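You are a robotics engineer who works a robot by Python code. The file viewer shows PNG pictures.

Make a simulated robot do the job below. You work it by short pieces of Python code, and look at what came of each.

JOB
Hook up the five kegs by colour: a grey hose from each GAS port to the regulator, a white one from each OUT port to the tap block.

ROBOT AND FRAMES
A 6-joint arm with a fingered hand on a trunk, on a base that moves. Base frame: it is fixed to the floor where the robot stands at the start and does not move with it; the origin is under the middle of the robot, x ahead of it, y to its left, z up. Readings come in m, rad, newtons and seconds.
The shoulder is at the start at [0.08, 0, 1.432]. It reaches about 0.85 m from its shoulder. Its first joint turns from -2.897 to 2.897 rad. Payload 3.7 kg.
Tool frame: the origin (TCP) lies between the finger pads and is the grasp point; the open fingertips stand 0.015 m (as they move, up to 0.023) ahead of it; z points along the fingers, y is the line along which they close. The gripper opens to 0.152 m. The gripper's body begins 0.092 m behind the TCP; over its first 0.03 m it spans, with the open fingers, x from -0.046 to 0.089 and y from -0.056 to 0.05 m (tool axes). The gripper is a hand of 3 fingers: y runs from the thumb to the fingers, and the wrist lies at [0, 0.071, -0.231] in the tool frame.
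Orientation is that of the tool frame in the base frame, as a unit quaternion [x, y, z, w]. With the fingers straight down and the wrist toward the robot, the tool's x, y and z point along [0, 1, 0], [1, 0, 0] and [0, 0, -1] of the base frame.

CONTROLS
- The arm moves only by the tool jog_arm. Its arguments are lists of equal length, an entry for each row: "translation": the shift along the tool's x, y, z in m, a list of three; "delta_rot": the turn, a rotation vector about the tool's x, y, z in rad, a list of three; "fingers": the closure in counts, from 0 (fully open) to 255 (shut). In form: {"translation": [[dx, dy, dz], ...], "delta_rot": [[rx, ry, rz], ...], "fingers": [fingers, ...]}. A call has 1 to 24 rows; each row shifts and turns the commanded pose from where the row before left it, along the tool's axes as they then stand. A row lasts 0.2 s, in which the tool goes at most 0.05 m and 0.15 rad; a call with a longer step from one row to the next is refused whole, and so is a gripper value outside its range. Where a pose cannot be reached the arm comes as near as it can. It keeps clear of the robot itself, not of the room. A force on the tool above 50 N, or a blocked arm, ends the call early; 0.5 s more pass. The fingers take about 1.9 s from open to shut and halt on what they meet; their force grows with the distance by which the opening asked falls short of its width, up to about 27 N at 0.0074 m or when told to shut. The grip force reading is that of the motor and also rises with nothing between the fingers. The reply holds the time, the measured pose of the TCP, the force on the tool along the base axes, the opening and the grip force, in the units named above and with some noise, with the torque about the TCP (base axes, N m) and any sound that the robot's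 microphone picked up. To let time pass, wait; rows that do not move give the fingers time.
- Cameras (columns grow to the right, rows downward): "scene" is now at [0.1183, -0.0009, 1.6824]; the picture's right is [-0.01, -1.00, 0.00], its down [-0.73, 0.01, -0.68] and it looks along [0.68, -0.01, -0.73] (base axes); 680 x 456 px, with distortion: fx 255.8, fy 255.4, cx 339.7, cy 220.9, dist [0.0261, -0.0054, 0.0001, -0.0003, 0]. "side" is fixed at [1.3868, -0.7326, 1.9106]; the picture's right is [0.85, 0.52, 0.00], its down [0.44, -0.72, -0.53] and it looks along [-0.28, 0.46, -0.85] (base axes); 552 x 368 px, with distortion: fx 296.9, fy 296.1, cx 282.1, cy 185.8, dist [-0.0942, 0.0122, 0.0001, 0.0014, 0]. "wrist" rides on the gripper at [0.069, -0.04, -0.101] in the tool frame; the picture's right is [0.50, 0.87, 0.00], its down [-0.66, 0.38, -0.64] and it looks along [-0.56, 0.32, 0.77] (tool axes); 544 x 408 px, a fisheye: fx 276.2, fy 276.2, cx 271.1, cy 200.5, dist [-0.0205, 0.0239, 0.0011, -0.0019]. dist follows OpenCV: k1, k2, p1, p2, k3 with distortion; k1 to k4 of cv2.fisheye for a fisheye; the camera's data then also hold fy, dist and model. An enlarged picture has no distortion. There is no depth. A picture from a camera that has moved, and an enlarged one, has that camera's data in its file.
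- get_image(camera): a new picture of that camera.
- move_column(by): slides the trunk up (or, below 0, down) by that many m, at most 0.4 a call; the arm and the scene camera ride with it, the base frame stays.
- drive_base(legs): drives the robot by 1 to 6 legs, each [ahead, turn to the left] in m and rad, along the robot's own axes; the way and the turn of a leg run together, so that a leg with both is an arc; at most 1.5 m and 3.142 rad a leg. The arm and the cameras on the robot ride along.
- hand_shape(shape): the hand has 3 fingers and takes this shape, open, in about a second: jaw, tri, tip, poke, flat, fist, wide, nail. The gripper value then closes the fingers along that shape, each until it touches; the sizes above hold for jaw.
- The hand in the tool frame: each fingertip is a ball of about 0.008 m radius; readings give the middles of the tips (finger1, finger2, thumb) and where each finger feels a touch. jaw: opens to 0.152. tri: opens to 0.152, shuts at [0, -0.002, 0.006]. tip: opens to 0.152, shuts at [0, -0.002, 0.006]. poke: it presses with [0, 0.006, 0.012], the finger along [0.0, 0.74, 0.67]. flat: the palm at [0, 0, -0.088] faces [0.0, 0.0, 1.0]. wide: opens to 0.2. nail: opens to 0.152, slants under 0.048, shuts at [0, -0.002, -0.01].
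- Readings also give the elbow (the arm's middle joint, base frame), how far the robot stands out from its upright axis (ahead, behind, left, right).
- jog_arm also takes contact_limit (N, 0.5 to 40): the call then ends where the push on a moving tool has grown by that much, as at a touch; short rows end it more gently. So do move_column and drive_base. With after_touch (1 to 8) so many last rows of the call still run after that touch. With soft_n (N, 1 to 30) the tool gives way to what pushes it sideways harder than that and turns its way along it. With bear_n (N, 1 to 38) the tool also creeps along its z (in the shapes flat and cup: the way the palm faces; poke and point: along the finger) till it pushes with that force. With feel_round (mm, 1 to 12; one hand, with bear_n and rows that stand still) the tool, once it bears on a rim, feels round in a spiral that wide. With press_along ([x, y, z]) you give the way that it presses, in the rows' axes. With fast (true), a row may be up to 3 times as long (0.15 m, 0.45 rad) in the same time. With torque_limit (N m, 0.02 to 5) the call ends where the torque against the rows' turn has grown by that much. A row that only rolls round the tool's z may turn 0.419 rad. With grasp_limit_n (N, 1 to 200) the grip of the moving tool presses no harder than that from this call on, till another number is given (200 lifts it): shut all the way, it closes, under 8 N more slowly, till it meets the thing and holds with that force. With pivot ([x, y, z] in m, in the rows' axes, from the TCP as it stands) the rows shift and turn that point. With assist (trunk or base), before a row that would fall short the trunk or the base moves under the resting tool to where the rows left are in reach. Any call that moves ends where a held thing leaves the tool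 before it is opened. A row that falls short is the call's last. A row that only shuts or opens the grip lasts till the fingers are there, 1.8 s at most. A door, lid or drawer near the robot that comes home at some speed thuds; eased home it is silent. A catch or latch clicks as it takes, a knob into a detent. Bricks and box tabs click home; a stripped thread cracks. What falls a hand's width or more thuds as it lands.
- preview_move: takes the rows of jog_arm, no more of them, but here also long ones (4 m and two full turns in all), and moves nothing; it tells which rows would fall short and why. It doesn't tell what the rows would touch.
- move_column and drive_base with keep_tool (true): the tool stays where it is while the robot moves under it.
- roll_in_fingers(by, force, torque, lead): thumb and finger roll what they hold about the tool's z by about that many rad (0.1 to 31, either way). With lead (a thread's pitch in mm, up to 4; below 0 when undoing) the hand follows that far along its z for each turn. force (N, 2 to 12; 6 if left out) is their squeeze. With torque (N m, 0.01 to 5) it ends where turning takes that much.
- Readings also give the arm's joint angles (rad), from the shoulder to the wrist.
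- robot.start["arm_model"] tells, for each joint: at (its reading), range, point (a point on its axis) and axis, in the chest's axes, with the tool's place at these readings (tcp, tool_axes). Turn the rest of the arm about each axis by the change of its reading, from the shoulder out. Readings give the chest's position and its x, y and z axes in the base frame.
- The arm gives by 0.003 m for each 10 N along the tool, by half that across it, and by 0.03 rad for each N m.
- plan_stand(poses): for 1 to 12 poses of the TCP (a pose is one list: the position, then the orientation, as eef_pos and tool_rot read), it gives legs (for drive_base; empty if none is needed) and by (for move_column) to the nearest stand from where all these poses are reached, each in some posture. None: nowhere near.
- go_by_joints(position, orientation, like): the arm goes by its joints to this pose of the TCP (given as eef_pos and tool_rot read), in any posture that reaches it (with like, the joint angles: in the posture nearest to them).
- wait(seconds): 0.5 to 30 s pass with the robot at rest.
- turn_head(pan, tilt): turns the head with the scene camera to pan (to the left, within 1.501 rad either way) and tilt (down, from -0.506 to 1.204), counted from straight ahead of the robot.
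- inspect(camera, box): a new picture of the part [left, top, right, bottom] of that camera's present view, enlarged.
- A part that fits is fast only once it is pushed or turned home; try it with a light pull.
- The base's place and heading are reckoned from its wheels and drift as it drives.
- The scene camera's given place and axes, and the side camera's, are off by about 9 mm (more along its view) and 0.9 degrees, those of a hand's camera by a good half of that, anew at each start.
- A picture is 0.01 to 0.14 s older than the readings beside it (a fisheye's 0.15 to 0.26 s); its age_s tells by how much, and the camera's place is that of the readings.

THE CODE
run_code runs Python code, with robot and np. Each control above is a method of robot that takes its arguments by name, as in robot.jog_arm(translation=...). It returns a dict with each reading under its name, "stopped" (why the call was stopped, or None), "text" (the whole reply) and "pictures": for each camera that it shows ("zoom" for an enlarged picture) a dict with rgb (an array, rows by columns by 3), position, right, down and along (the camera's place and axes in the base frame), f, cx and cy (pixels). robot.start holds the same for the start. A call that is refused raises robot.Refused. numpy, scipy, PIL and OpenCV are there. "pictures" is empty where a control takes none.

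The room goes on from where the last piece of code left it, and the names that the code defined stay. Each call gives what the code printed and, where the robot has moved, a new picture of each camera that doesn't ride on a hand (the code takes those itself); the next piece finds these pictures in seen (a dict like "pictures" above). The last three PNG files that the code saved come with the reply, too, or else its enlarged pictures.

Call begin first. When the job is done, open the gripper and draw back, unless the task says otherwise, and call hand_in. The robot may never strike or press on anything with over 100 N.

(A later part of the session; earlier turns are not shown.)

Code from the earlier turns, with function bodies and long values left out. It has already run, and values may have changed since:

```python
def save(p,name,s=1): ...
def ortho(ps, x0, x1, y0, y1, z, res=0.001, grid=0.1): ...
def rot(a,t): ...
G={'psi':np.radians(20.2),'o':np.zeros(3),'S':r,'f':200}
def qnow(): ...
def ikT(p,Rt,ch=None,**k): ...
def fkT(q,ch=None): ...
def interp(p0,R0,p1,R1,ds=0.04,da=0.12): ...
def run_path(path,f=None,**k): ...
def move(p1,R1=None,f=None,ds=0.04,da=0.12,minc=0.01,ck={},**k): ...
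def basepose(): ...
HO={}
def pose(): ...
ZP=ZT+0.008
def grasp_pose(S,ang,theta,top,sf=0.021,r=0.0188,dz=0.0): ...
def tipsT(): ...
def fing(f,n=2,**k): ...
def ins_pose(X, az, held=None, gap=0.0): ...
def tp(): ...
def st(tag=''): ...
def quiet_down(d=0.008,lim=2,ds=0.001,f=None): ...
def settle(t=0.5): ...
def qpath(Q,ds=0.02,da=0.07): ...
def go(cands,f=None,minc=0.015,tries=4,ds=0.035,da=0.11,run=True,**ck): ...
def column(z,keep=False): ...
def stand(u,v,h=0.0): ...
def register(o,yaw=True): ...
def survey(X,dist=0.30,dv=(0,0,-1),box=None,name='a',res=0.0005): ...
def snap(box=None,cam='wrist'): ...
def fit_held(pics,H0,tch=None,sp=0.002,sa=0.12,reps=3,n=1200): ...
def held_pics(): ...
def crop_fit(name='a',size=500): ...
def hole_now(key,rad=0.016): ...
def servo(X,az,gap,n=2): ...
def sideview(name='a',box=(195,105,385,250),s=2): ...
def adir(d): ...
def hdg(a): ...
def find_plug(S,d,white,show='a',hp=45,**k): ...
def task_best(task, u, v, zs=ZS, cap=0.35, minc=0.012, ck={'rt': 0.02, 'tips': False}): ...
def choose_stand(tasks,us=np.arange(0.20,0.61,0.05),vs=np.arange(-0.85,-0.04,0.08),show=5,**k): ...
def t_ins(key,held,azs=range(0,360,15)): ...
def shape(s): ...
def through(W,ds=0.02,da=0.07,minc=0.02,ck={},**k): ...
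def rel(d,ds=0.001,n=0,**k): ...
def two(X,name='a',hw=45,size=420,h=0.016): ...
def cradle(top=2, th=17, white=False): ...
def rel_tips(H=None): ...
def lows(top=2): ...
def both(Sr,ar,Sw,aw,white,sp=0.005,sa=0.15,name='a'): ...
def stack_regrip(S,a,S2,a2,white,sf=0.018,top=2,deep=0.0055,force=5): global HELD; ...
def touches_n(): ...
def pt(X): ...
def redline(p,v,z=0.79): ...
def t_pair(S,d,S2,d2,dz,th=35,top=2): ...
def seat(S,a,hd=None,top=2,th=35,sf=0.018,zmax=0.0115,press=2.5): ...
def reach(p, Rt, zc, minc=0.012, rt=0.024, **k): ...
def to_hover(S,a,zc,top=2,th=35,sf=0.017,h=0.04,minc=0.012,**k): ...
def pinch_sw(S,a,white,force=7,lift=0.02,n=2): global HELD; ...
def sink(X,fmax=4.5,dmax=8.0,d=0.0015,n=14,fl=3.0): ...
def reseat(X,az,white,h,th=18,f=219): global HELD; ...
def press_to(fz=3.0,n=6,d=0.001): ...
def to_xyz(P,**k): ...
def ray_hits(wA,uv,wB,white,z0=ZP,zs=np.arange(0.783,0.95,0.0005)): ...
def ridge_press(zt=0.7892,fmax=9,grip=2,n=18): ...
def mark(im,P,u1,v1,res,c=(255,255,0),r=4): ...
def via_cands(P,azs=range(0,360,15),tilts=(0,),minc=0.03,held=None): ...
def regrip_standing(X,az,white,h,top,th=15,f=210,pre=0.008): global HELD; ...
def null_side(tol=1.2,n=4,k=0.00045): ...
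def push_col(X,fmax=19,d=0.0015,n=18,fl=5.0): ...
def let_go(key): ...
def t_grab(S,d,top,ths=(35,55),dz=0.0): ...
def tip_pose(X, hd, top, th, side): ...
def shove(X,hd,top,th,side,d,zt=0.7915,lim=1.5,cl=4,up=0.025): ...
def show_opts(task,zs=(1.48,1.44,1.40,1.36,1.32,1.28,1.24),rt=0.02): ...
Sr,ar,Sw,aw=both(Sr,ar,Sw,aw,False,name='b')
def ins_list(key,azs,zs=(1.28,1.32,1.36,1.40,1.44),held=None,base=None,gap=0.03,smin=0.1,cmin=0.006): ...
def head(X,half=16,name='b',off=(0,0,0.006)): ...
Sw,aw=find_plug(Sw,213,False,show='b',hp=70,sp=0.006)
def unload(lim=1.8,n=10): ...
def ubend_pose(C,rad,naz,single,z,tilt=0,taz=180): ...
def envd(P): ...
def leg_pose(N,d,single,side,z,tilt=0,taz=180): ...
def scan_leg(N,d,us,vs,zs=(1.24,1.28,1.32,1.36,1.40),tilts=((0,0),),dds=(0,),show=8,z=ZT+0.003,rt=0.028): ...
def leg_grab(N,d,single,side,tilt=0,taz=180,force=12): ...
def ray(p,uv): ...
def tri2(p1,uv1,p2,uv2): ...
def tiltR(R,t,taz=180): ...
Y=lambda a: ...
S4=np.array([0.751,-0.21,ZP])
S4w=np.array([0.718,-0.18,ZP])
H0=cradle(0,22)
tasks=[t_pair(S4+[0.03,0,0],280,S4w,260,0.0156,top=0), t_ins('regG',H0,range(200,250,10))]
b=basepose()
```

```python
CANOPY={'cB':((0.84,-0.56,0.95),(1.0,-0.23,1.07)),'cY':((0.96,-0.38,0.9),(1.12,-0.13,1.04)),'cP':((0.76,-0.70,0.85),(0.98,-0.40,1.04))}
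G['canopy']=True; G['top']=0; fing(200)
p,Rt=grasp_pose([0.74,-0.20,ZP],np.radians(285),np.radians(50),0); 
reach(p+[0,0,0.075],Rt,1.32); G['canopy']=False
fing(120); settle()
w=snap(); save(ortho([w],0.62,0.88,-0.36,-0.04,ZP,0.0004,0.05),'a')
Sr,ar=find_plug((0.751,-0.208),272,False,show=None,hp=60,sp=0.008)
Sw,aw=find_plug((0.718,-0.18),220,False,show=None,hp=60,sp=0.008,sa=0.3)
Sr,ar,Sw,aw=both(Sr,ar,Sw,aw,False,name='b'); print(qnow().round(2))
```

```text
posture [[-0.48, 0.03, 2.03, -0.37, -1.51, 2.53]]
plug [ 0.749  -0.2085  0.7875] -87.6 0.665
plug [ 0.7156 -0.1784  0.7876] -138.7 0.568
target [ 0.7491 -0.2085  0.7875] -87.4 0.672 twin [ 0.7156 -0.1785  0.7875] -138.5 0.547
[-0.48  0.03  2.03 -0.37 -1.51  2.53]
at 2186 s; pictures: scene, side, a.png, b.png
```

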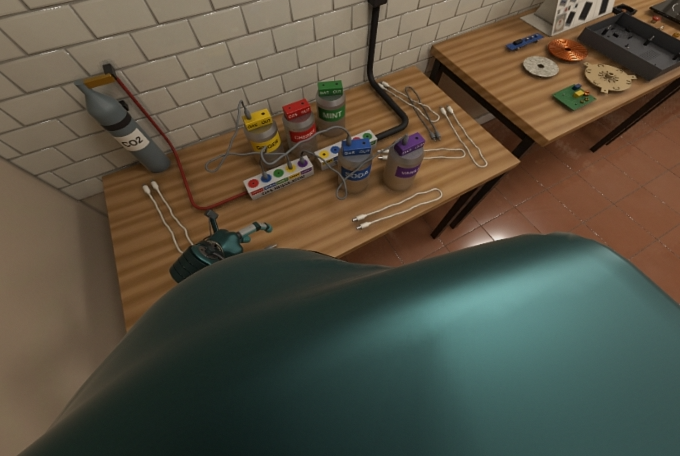

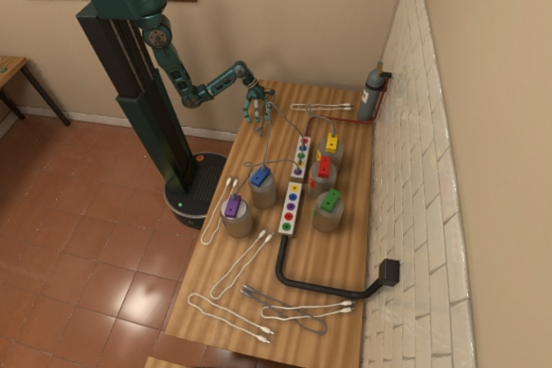

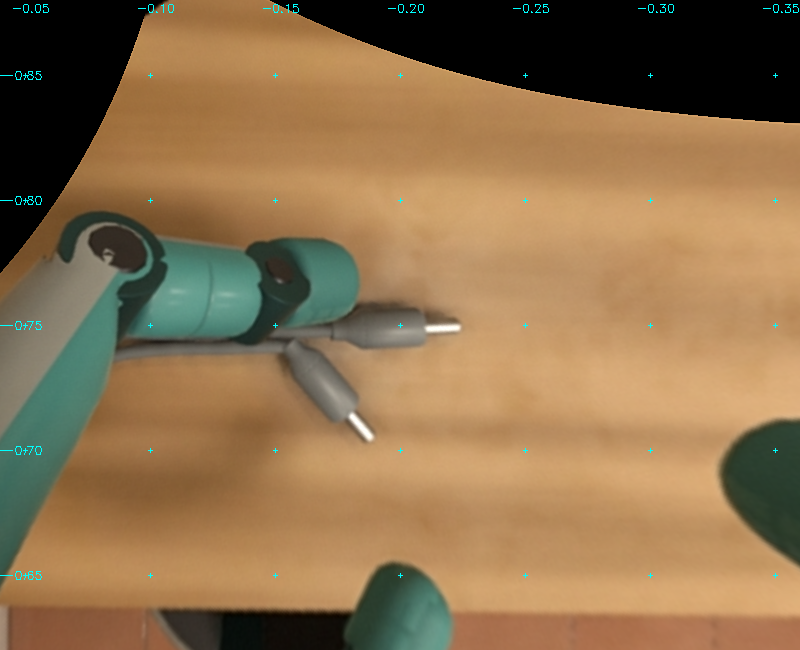

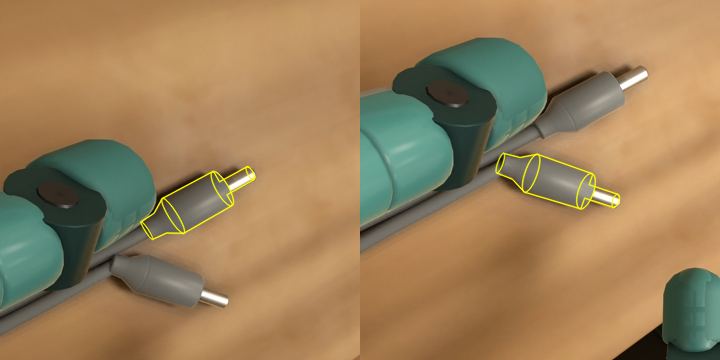

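```python
def tip_pose(X,hd,top,th,side,roll=0):
    _,Rt=grasp_pose(np.zeros(3),np.radians(hd),np.radians(th),top); Rt=rot(adir(hd),np.radians(-side*roll))@Rt
    T=np.array(G['S']['fingertips'])@Rt.T; l=adir(hd+90)
    i=max(lows(top),key=lambda i:side*(T[i]@l)); return np.array(X)-T[i],Rt,i
def rake(Ps,hd,top,th,side,roll=15,zt=0.7915,lim=1.5,cl=4,up=0.03,f=185,zh=0.818):
    G['top']=top; fing(f); X=Ps[0]; p,Rt,i=tip_pose([X[0],X[1],zh],hd,top,th,side,roll)
    move(p,Rt,minc=-0.001,ds=0.012,da=0.06,ck={'rt':0.03,'tips':False}); settle(); e=np.array([X[0],X[1],0])-tipsT()[i]*[1,1,0]
    if np.abs(e).max()>0.001: rel(e,0.003,n=2)
    quiet_down(tipsT()[i,2]-zt,lim,0.003); st('down')
    if tipsT()[i,2]>0.7995: print('HIGH'); return False
    p0,R0=pose(); t0=tipsT()[i]; path=[]; pc=p0
    for P in Ps[1:]:
        p1=p0+np.array([P[0]-t0[0],P[1]-t0[1],0]); path+=interp(pc,R0,p1,R0,0.004); pc=p1
    r=run_path(path,contact_limit=cl); st('pushed')
    d=np.array(Ps[-1][:2])-np.array(Ps[-2][:2]); d=np.array([*d,0])/np.linalg.norm(d)
    rel(-d*0.003,0.003); rel([0,0,up],0.01); settle(); return True
p,Rt,i=tip_pose([0.73,-0.2,0.79],280,0,55,-1,15); print((np.array(G['S']['fingertips'])@Rt.T+p).round(3),i)
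P0=Sr-ar*0.011+adir(hdg(ar)-90)*0.019
ok=rake([P0,P0+[0.066,0.005,0]],280,0,55,-1)
J=Sw-aw*0.036
Ps=[J+0.031*adir(f)+0.0165*adir(f-90) for f in np.linspace(hdg(aw)%360-6,287,8)]; print(np.round(Ps,3)[:,:2].tolist())
ok=rake(Ps,280,0,55,-1)
fing(120); settle(); w=snap(); save(ortho([w],0.62,0.88,-0.36,-0.04,ZP,0.0004,0.05),'a')
```

```text
[[ 0.769 -0.254  0.841]
 [ 0.73  -0.2    0.79 ]
 [ 0.808 -0.186  0.813]] 1
down z 0.8131 tipz [0.8238 0.7945 0.8063] r [0.0283 0.0284 0.0292] tz [0.0062 0.0058 0.0061] [False, True, False] chord None 0.0416 0.0 [-0.7, -0.6, 1.3]
pushed z 0.8128 tipz [0.8234 0.7928 0.8059] r [0.0283 0.0302 0.0292] tz [0.0062 0.0065 0.0061] [False, False, False] chord None 0.0421 0.1 [-0.4, 0.4, 0.2]
[[0.708, -0.159], [0.709, -0.165], [0.712, -0.171], [0.715, -0.176], [0.719, -0.181], [0.724, -0.185], [0.73, -0.187], [0.736, -0.189]]
down z 0.8111 tipz [0.8215 0.791  0.8044] r [0.0283 0.0302 0.0292] tz [0.0062 0.0065 0.0061] [False, False, False] chord None 0.0421 0.1 [-0.2, -0.7, -0.3]
pushed z 0.8115 tipz [0.8219 0.7915 0.8049] r [0.0283 0.0302 0.0292] tz [0.0062 0.0065 0.0061] [False, False, False] chord None 0.0421 0.1 [-0.2, 0.6, -0.7]
at 2211 s; pictures: scene, side, a.png
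```

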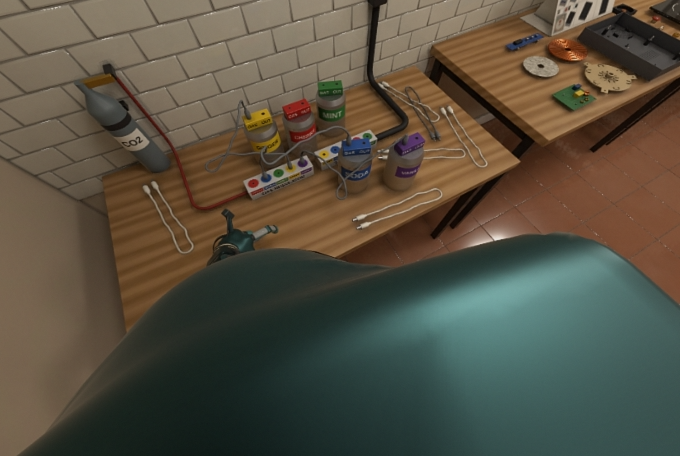

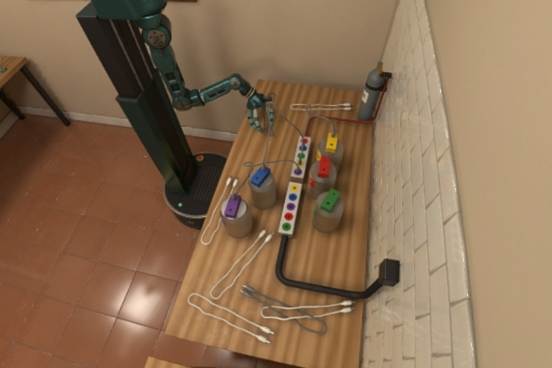

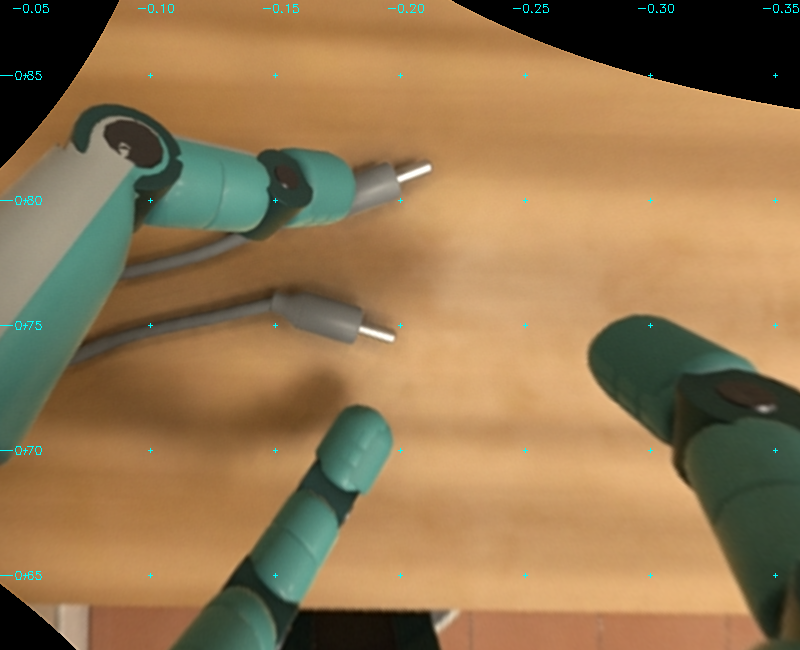

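```python
Sw,aw=find_plug((0.749,-0.184),254,False,show=None,hp=60)
P0=Sw-aw*0.030+adir(hdg(aw)+90)*0.017
ok=rake([P0,P0+[-0.027,0,0]],280,0,55,+1)
fing(120); settle(); w=snap(); save(ortho([w],0.62,0.88,-0.36,-0.04,ZP,0.0004,0.05),'a')
```

```text
plug [ 0.7489 -0.1832  0.7875] -106.3 0.684
down z 0.81 tipz [0.8205 0.8034 0.7915] r [0.0282 0.0287 0.0288] tz [0.0063 0.0062 0.0052] [False, False, False] chord None 0.0404 0.1 [-0.3, -0.7, 0.3]
pushed z 0.8093 tipz [0.8198 0.8027 0.7908] r [0.0282 0.0287 0.0288] tz [0.0063 0.0062 0.0052] [False, False, False] chord None 0.0404 0.1 [1.0, 0.3, -0.7]
at 2224 s; pictures: scene, side, a.png
```

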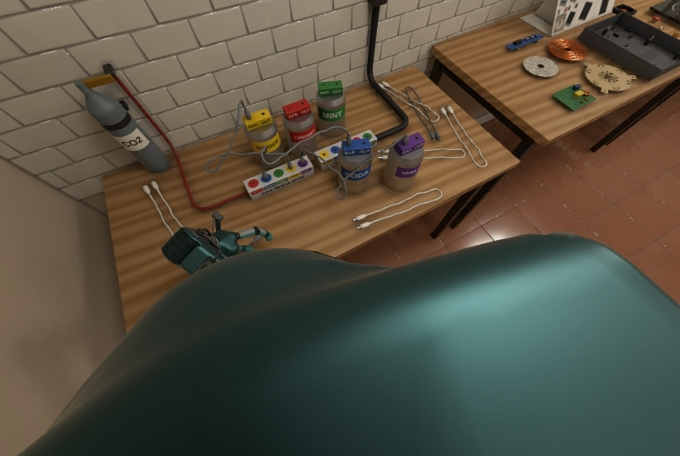

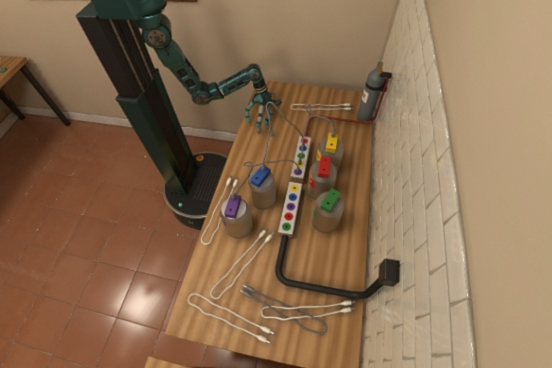

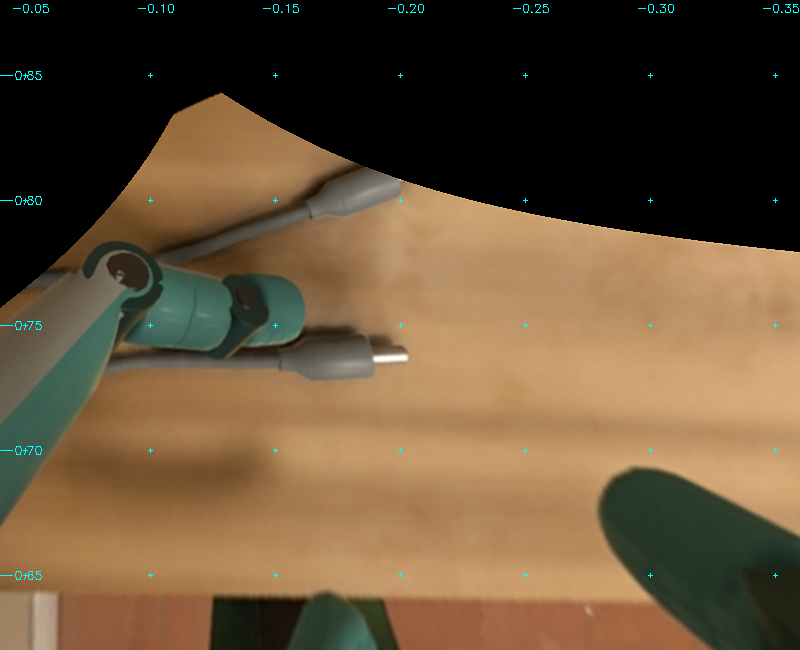

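```python
Sw,aw=find_plug((0.738,-0.188),272,False,show=None,hp=60)
Sr=np.array([0.808,-0.199,ZP]); ar=adir(292)
show_opts(t_pair(Sr,292,Sw,277,0.0156,top=0),zs=(1.32,1.28,1.24))
fing(203); to_hover(Sr,ar,1.28,top=0); fing(150); settle()
Sr,ar=find_plug(Sr,292,False,show='b',hp=70); print(qnow().round(2))
```

```text
plug [ 0.7371 -0.1874  0.7875] -87.1 0.744
0 1.32 0.11 (0.0095, 'table', 'f2m') [-0.53  0.13  1.48 -0.62 -1.09  2.6 ] [-0.67  0.12  1.55 -0.74 -1.39  2.89]
0 1.28 0.21 (0.0095, 'table', 'f2m') [-0.53  0.12  1.64 -0.58 -1.21  2.51] [-0.67  0.13  1.69 -0.73 -1.5   2.79]
0 1.24 0.31 (0.0095, 'table', 'f2m') [-0.53  0.14  1.77 -0.56 -1.34  2.43] [-0.67  0.15  1.82 -0.73 -1.61  2.69]
posture [[-0.52, 0.14, 1.77, -0.55, -1.33, 2.42]]
plug [ 0.8088 -0.1962  0.7877] -68.4 0.713
[-0.52  0.13  1.73 -0.55 -1.29  2.44]
at 2232 s; pictures: scene, side, b.png
```

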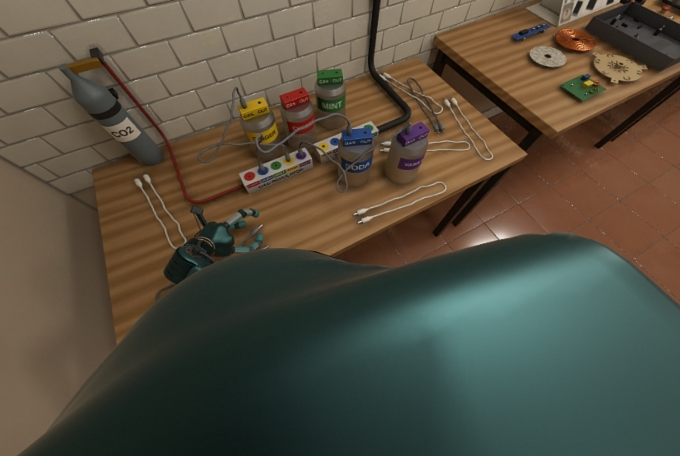

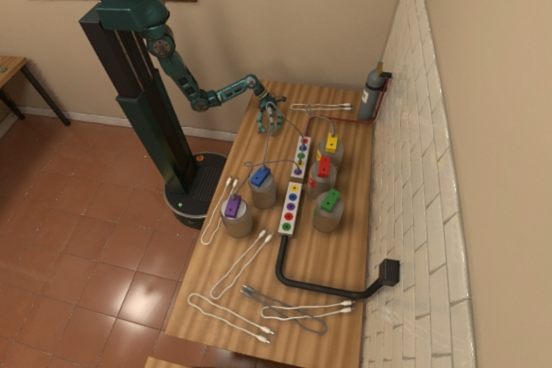

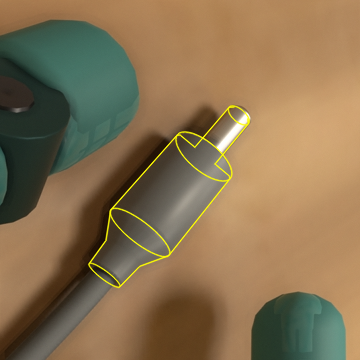

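```python
ok=seat(Sr,ar,top=0)
S2,a2=find_plug(Sw,hdg(aw),False,show=None,hp=70,sp=0.002,sa=0.05)
if np.linalg.norm((S2-Sw)[:2])<0.003: Sw=(Sw+S2)/2
if ok:
    ok=stack_regrip(Sr,ar,Sw,adir(275),False,top=0)
    if ok and touches_n()>=2:
        fing(255,5,grasp_limit_n=200); st('shut')
        HELD=fit_held(held_pics(),cradle(0,22),tp()); rel_tips(); crop_fit('b')
```

```text
208 z 0.8024 tipz [0.8169 0.7906 0.7899] r [0.0219 0.0228 0.0218] tz [0.006  0.0051 0.0054] [False, False, True] chord None 0.0278 0.0 [0.4, 0.0, 1.1]
219 z 0.7999 tipz [0.8091 0.7894 0.7892] r [0.0152 0.0183 0.0166] tz [0.0057 0.0057 0.0061] [False, True, True] chord 18.3 0.0175 0.8 [0.7, 1.5, 2.9]
plug [ 0.7389 -0.1856  0.7895] -87.3 0.519
pinched z 0.7991 tipz [0.8049 0.79   0.7884] r [0.009  0.0158 0.0162] tz [0.0029 0.0046 0.0063] [False, True, True] chord 18.7 0.0171 5.0 [0.8, 1.2, 4.0]
over twin z 0.816 tipz [0.8217 0.8069 0.8052] r [0.009  0.0158 0.0162] tz [0.0029 0.0046 0.0063] [False, True, True] chord 16.6 0.0171 5.5 [-0.4, -0.4, -0.8]
215 z 0.816 tipz [0.8289 0.8042 0.8046] r [0.0189 0.0191 0.0198] tz [0.0047 0.0066 0.0057] [False, False, False] chord None 0.0233 0.2 [-0.6, 0.4, 0.6]
low z 0.8101 tipz [0.8231 0.7983 0.7987] r [0.0198 0.0191 0.0198] tz [0.0056 0.0066 0.0057] [False, False, False] chord None 0.0233 0.0 [0.1, 0.2, -0.2]
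10 N z 0.8107 tipz [0.8149 0.8003 0.8006] r [0.0087 0.0149 0.0154] tz [0.0052 0.0064 0.0066] [True, True, True] chord 14.6 0.0137 8.3 [-0.8, 0.1, -0.1]
up z 0.8223 tipz [0.8276 0.8119 0.8122] r [0.0098 0.0149 0.0154] tz [0.0048 0.0064 0.0066] [True, True, True] chord 15.1 0.0137 9.3 [0.8, -0.1, -0.8]
shut z 0.8219 tipz [0.826  0.8128 0.8127] r [0.0075 0.0142 0.0152] tz [0.0036 0.0058 0.0056] [True, True, True] chord 14.1 0.0136 27.1 [-0.9, -0.1, -0.3]
held [ 0.5  0.4 20.3] [0.327 0.245 0.913] th 24.1 score 0.481 off [ 1.4 -0.2]
tips (behind shoulder, left, up) mm [[12.5, -1.5, 13.0], [15.8, -12.9, -1.5], [17.3, 12.6, -1.0]]
at 2252 s; pictures: scene, side, a.png, b.png
```

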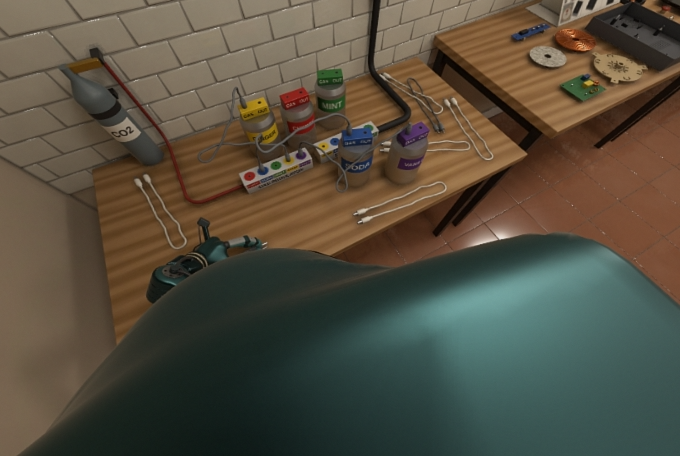

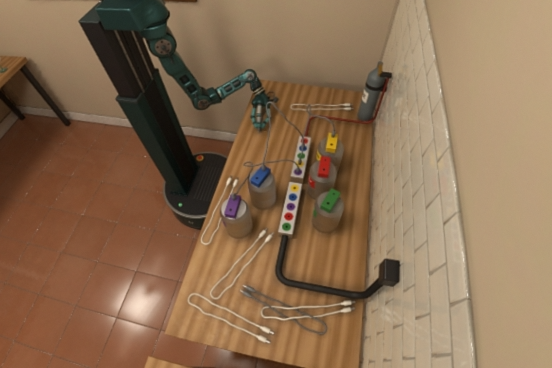

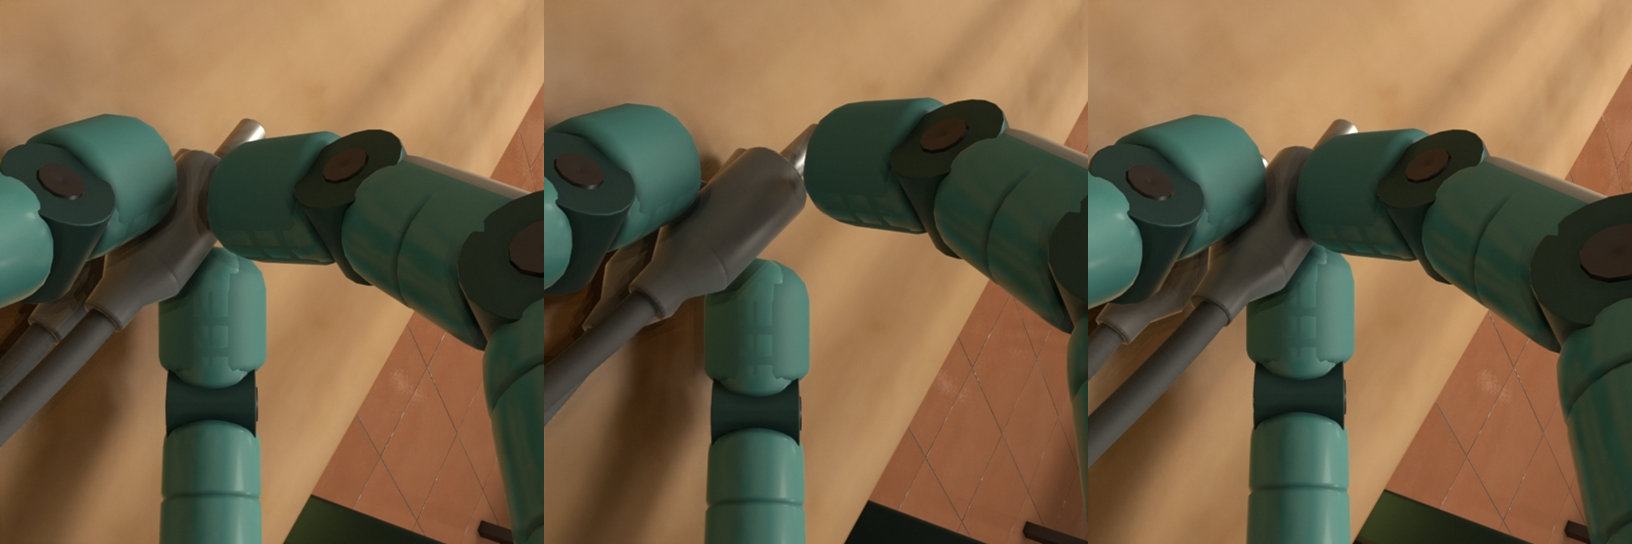

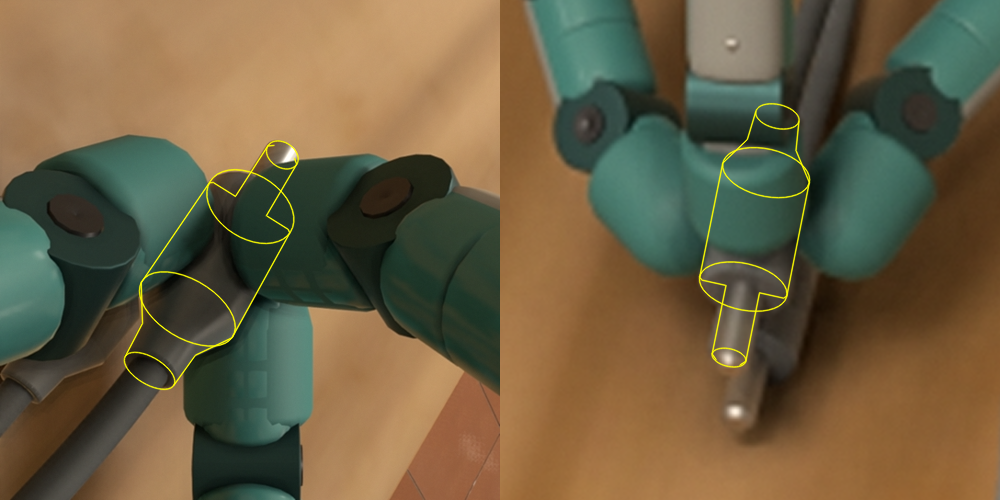

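```python
i0=snap([185,105,345,265]); settle(4); st('wait'); i1=snap([185,105,345,265])
H=fit_held(held_pics(),HELD,tp()); rel_tips(H)
save(np.hstack([i0['rgb'],i1['rgb']]),'a')
```

```text
wait z 0.822 tipz [0.8245 0.8134 0.8126] r [0.006 0.014 0.014] tz [0.0043 0.0046 0.0056] [True, True, True] chord 14.0 0.013 26.7 [0.5, 0.5, 0.3]
held [ 0.3  0.3 20.8] [0.326 0.235 0.916] th 23.7 score 0.485 off [ 1.8 -0.1]
tips (behind shoulder, left, up) mm [[12.9, -0.0, 11.8], [17.4, -12.5, -0.8], [17.6, 11.3, -1.0]]
at 2256 s; pictures: scene, side, a.png
```

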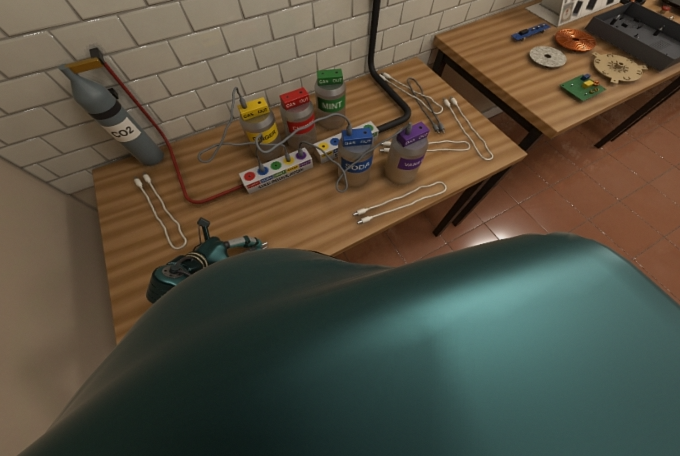

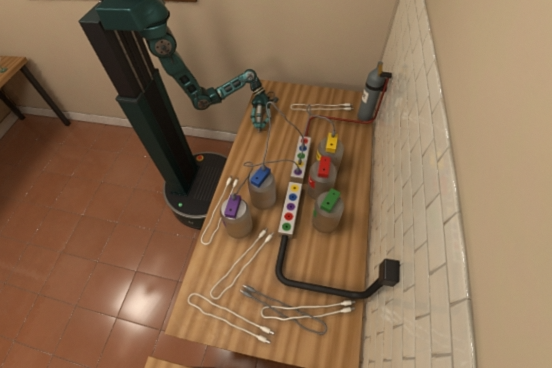

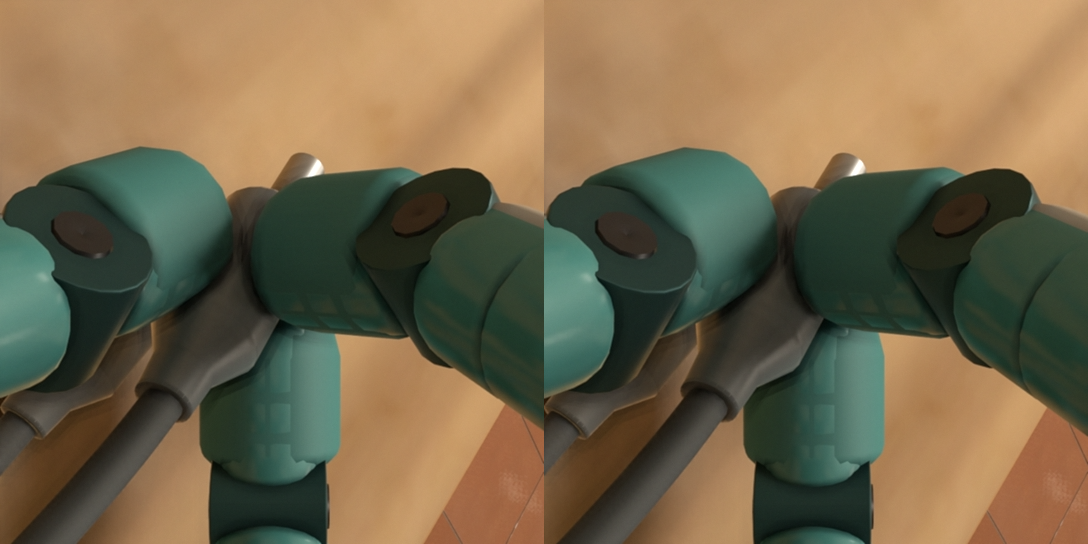

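```python
HELD=H; G['target']='regG'
move(pose()[0]+[0.01,-0.02,0.06],minc=-1,ds=0.01); settle(); st('up')
ins_list('regG',(230,235,240,245),zs=(1.28,1.32,1.36))
column(1.32,keep=True); az=238
p,Rt=ins_pose(HO['regG']+[-0.15,0.04,0],np.radians(az),gap=0.02)
c=[q for q in ikT(p,Rt) if q[4]<0]; print(c,qnow().round(2))
Q=go(c,held=HELD,rt=0.018,minc=0.015,run=False); print([fkT(q)[0].round(2).tolist() for q in Q[::50]])
```

```text
up z 0.8825 tipz [0.8849 0.8739 0.8737] r [0.006  0.014  0.0149] tz [0.0043 0.0046 0.0044] [True, True, True] chord 14.7 0.0132 27.3 [-0.5, -0.2, 0.0]
230 (0.28, 1.36, (0.021, 'plugregY', 'f1m'), [0.38, 0.65, 0.86, 0.74, -0.76, 2.6])
230 (0.17, 1.32, (0.021, 'plugregY', 'f1m'), [0.38, 0.63, 1.05, 0.64, -0.89, 2.75])
235 (0.29, 1.32, (0.0171, 'plugregY', 'f1m'), [0.4, 0.68, 0.96, 0.73, -0.92, 2.62])
235 (0.21, 1.36, (0.0171, 'plugregY', 'f1m'), [0.4, 0.71, 0.75, 0.84, -0.79, 2.45])
240 (0.31, 1.28, (0.0134, 'plugregY', 'f1m'), [0.41, 0.72, 1.03, 0.74, -1.07, 2.62])
240 (0.29, 1.32, (0.0134, 'plugregY', 'f1m'), [0.41, 0.73, 0.86, 0.81, -0.96, 2.49])
245 (0.33, 1.28, (0.0062, 'kegR', 'cam'), [0.42, 0.77, 0.93, 0.81, -1.1, 2.5])
245 (0.2, 1.32, (0.0062, 'kegR', 'cam'), [0.42, 0.79, 0.74, 0.89, -0.99, 2.35])
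[array([ 0.46951146,  0.21780132,  1.81883413,  0.68278081, -1.30364646,
        2.80123017])] [-0.59  0.15  1.76 -0.72 -1.55  2.69]
[[0.75, -0.19, 0.88], [0.76, -0.22, 0.89], [0.77, -0.24, 0.89], [0.78, -0.26, 0.89], [0.79, -0.27, 0.89], [0.8, -0.28, 0.89], [0.81, -0.28, 0.89], [0.82, -0.29, 0.89]]
at 2259 s; pictures: scene, side
```

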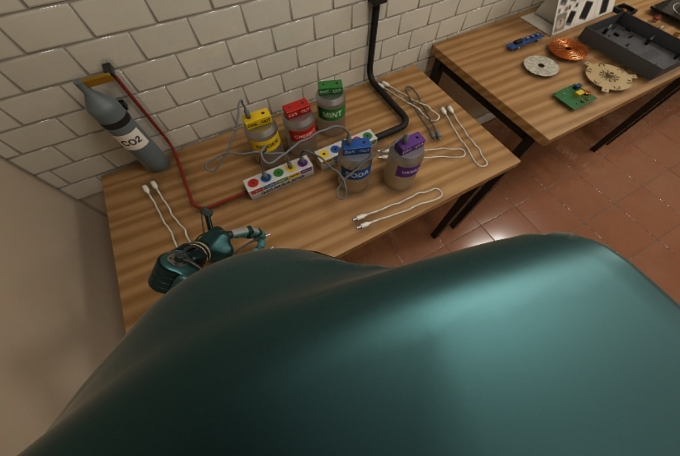

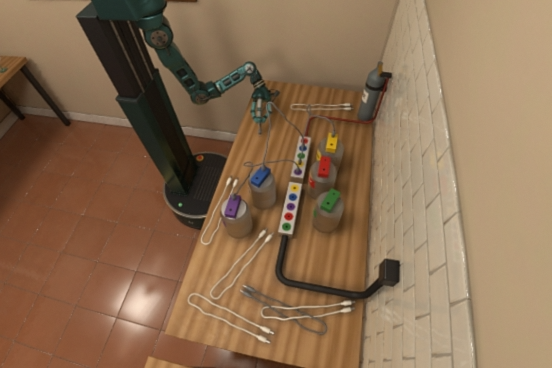

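```python
run_path(qpath(Q,0.02,0.07)); settle(); st('via')
HELD=fit_held(held_pics(),HELD,tp()); rel_tips()
sideview('a',(215,85,365,205)); save(snap(),'b')
```

```text
via z 0.8857 tipz [0.8794 0.8839 0.8852] r [0.006  0.014  0.0149] tz [0.0043 0.0046 0.0044] [True, True, True] chord 14.8 0.0144 26.3 [0.8, -0.3, -1.0]
held [-0.6 -0.2 21.8] [0.325 0.201 0.924] th 22.5 score 0.444 off [ 1.3 -0.5]
tips (behind shoulder, left, up) mm [[13.7, 0.5, 12.8], [18.4, -12.1, 0.4], [18.9, 12.7, 0.3]]
at 2272 s; pictures: scene, side, a.png, b.png
```

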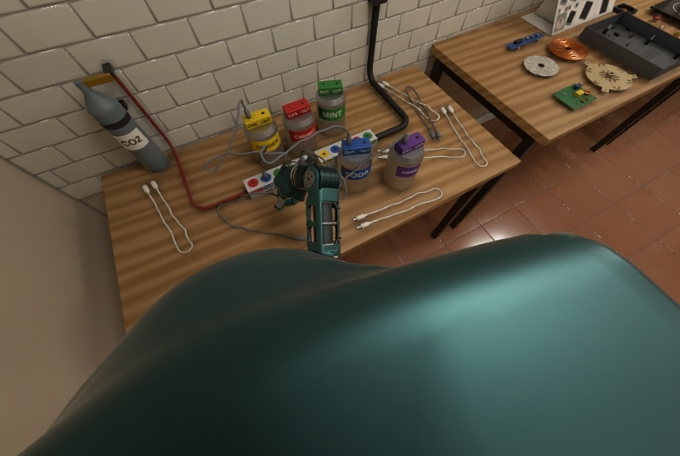

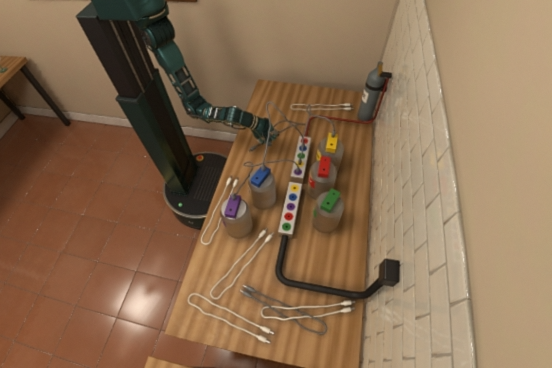

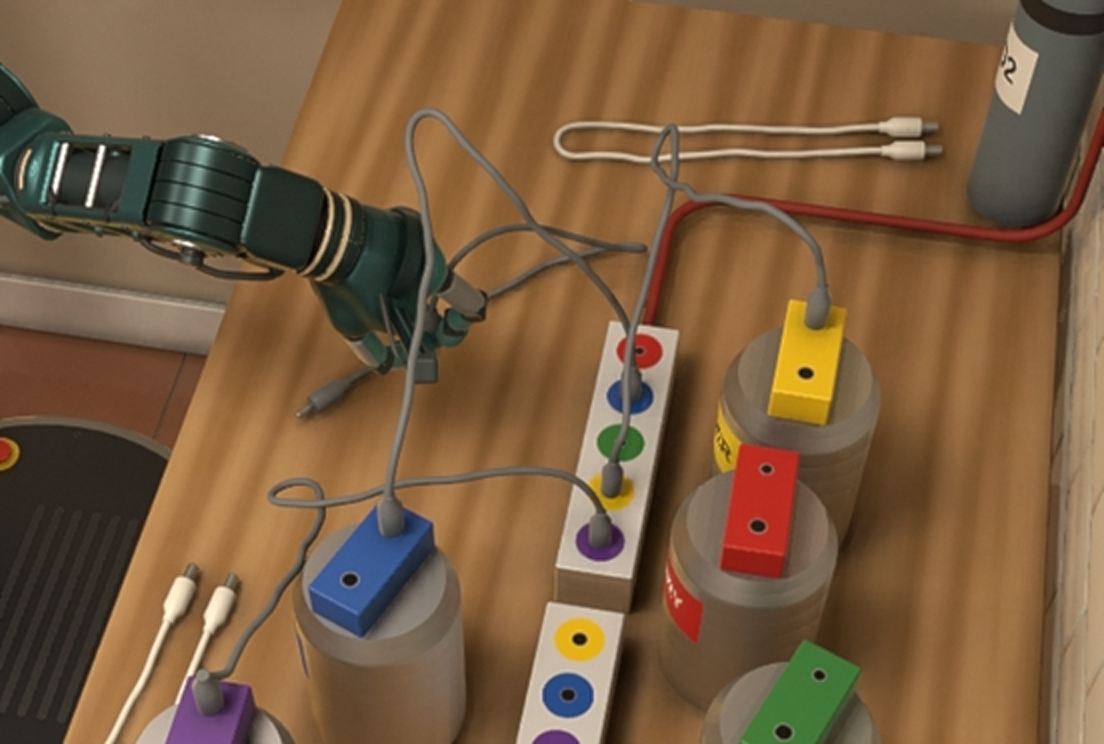

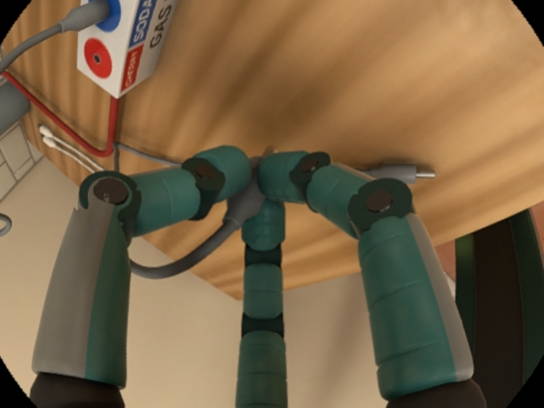

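```python
X=HO['regG']; az=235
W=[ins_pose(X+[-0.06,0.0,0],np.radians(az),gap=0.022),ins_pose(X,np.radians(az),gap=0.02)]
through(W,ds=0.01,da=0.05,minc=0.003,ck={'rt':0.016,'tips':False},contact_limit=4); settle(); st('over')
h=hole_now('regG')
H=fit_held(held_pics()[:1],HELD,tp()); rel_tips(H)
head(X,26,off=(0,0,0.02)); sideview('a',(235,95,355,185))
```

```text
over z 0.8844 tipz [0.8803 0.8829 0.8834] r [0.0042 0.014  0.0149] tz [0.0028 0.0046 0.0044] [True, True, True] chord 15.6 0.0136 27.5 [-0.2, -0.3, -1.1]
hole regG [-1.  -3.5] r 3.7
held [-1.9 -1.5 22.1] [0.308 0.178 0.935] th 20.8 score 0.494 off []
tips (behind shoulder, left, up) mm [[15.8, 0.3, 13.0], [18.1, -12.3, 1.7], [18.4, 12.5, 1.5]]
at 2283 s; pictures: scene, side, b.png, a.png
```

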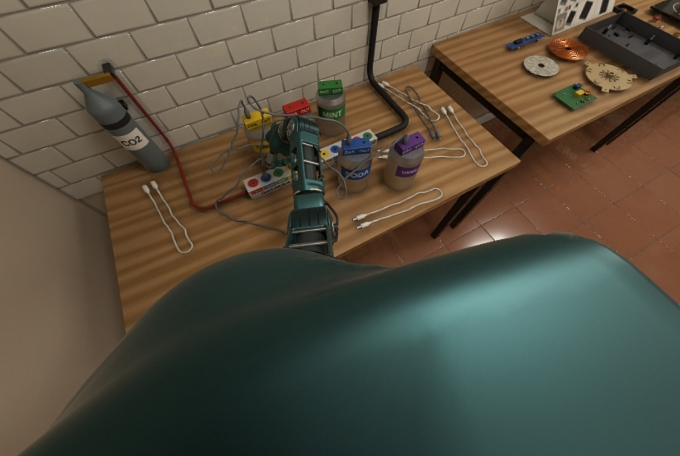

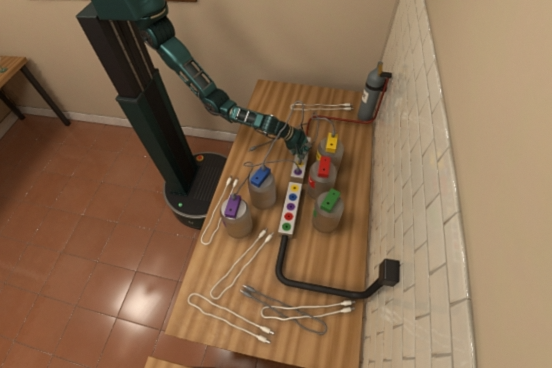

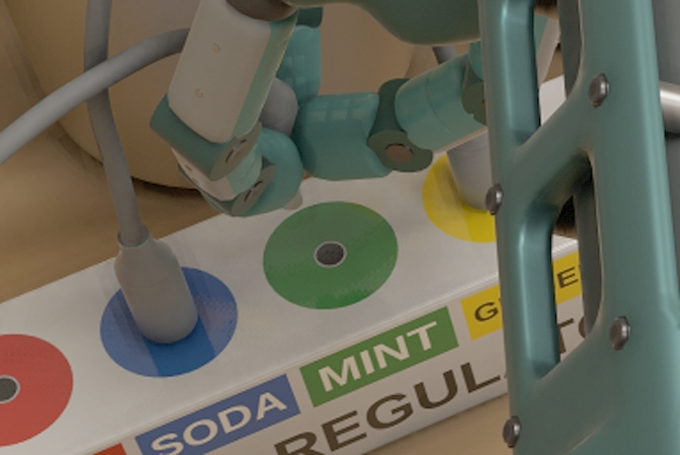

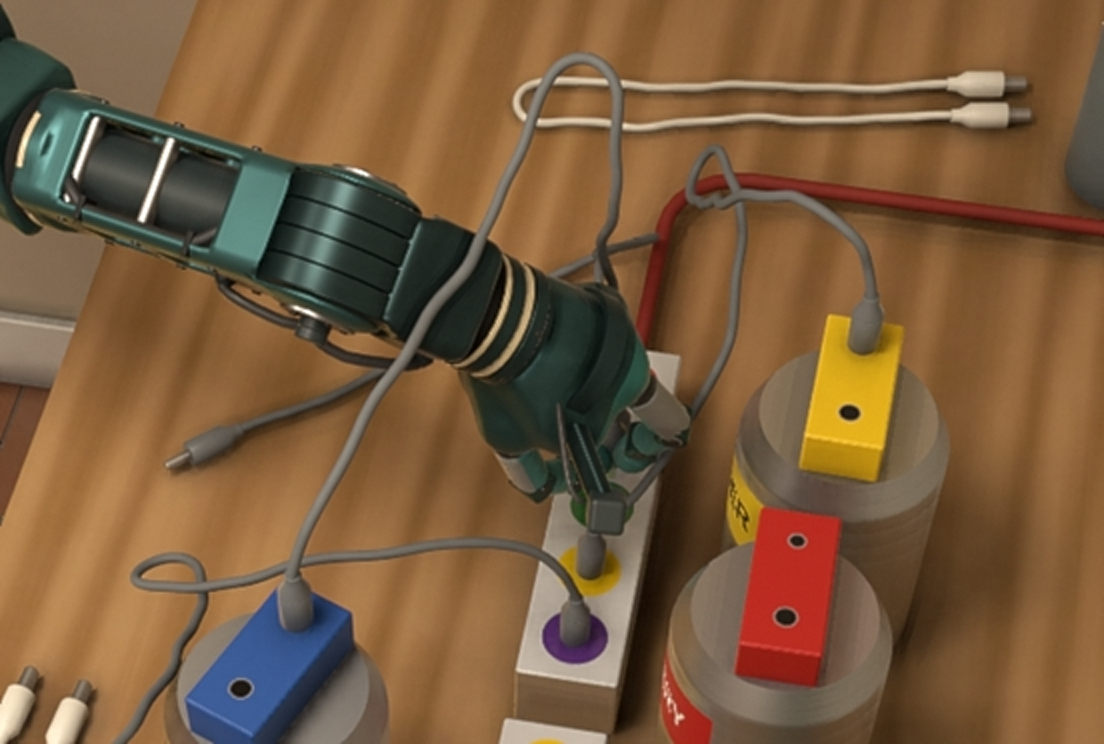

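```python
register({'regG':h},yaw=False); HELD=H
fing(255,1,grasp_limit_n=11)
print(servo(X,az,0.006,n=1)); st('6mm')
H=fit_held(held_pics()[:1],HELD,tp(),reps=2); rel_tips(H); HELD=H; print(pt(X))
head(X,14,off=(0,0,0.006)); two(X,'a')
```

```text
registered 1 shift [-1.  -3.5] yaw 0.0 res 0.0
(array([-0.0001,  0.0001, -0.0012]), 0.0086)
6mm z 0.8724 tipz [0.8683 0.8687 0.8688] r [0.0042 0.0138 0.0155] tz [0.0028 0.0064 0.0067] [True, True, True] chord 15.2 0.0133 10.9 [-0.2, 1.2, 0.5]
held [-0.9 -1.4 22.7] [0.352 0.18  0.919] th 23.3 score 0.466 off []
tips (behind shoulder, left, up) mm [[16.0, 0.4, 13.0], [17.2, -12.4, 1.8], [16.6, 13.4, 1.0]]
[ 0.1 -1.6  6.4]
at 2285 s; pictures: scene, side, b.png, a.png
```

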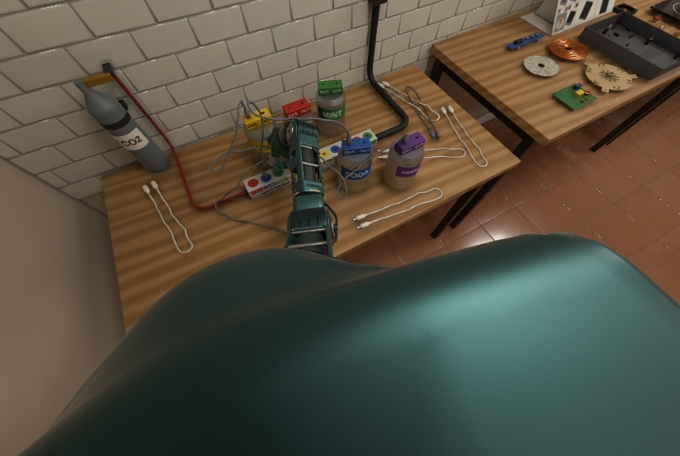

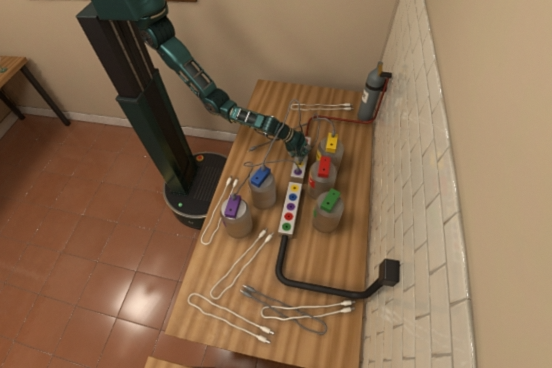

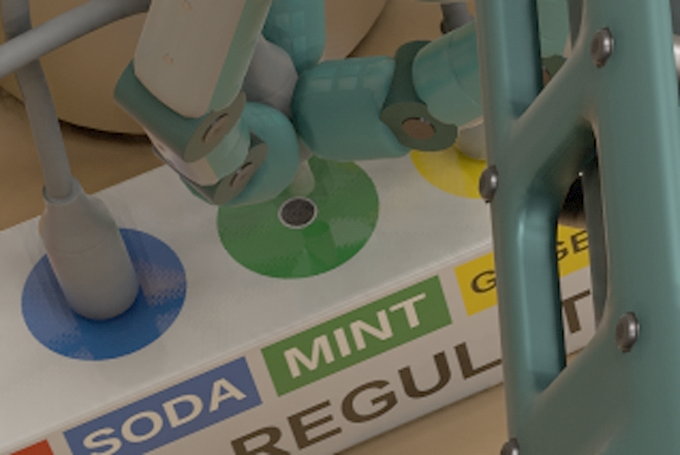

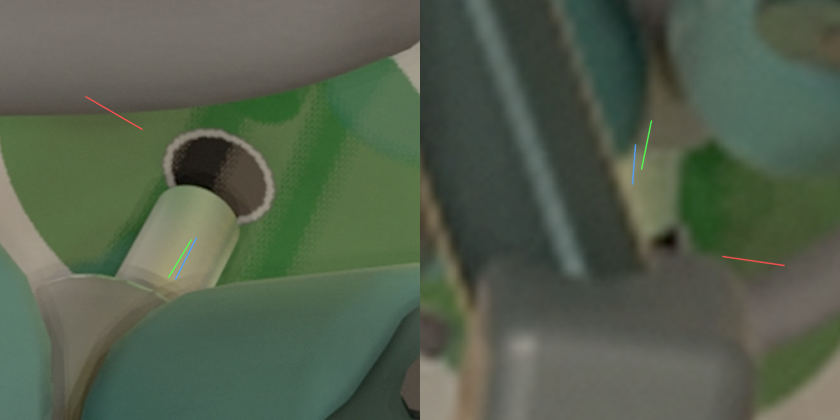

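```python
rel([-0.0006,0.0018,-0.004],0.003,n=2); print(pt(X))
z,F=sink(X,fmax=4.5,dmax=8.0); st('sunk'); head(X,14); two(X,'a')
```

```text
[-0.7  0.6  1.6]
[(0.0, 0.3, 0.2), (-1.3, 0.5, 0.4), (-1.9, 0.3, 0.3), (-4.2, 0.7, 0.4), (-4.9, 2.1, 0.1), (-5.3, 3.1, 0.5), (-6.3, 4.6, 0.3)]
sunk z 0.8597 tipz [0.8556 0.856  0.857 ] r [0.0042 0.0138 0.0151] tz [0.0028 0.0064 0.0058] [True, True, True] chord 14.8 0.0133 11.0 [-0.5, 0.4, 4.1]
at 2295 s; pictures: scene, side, b.png, a.png
```

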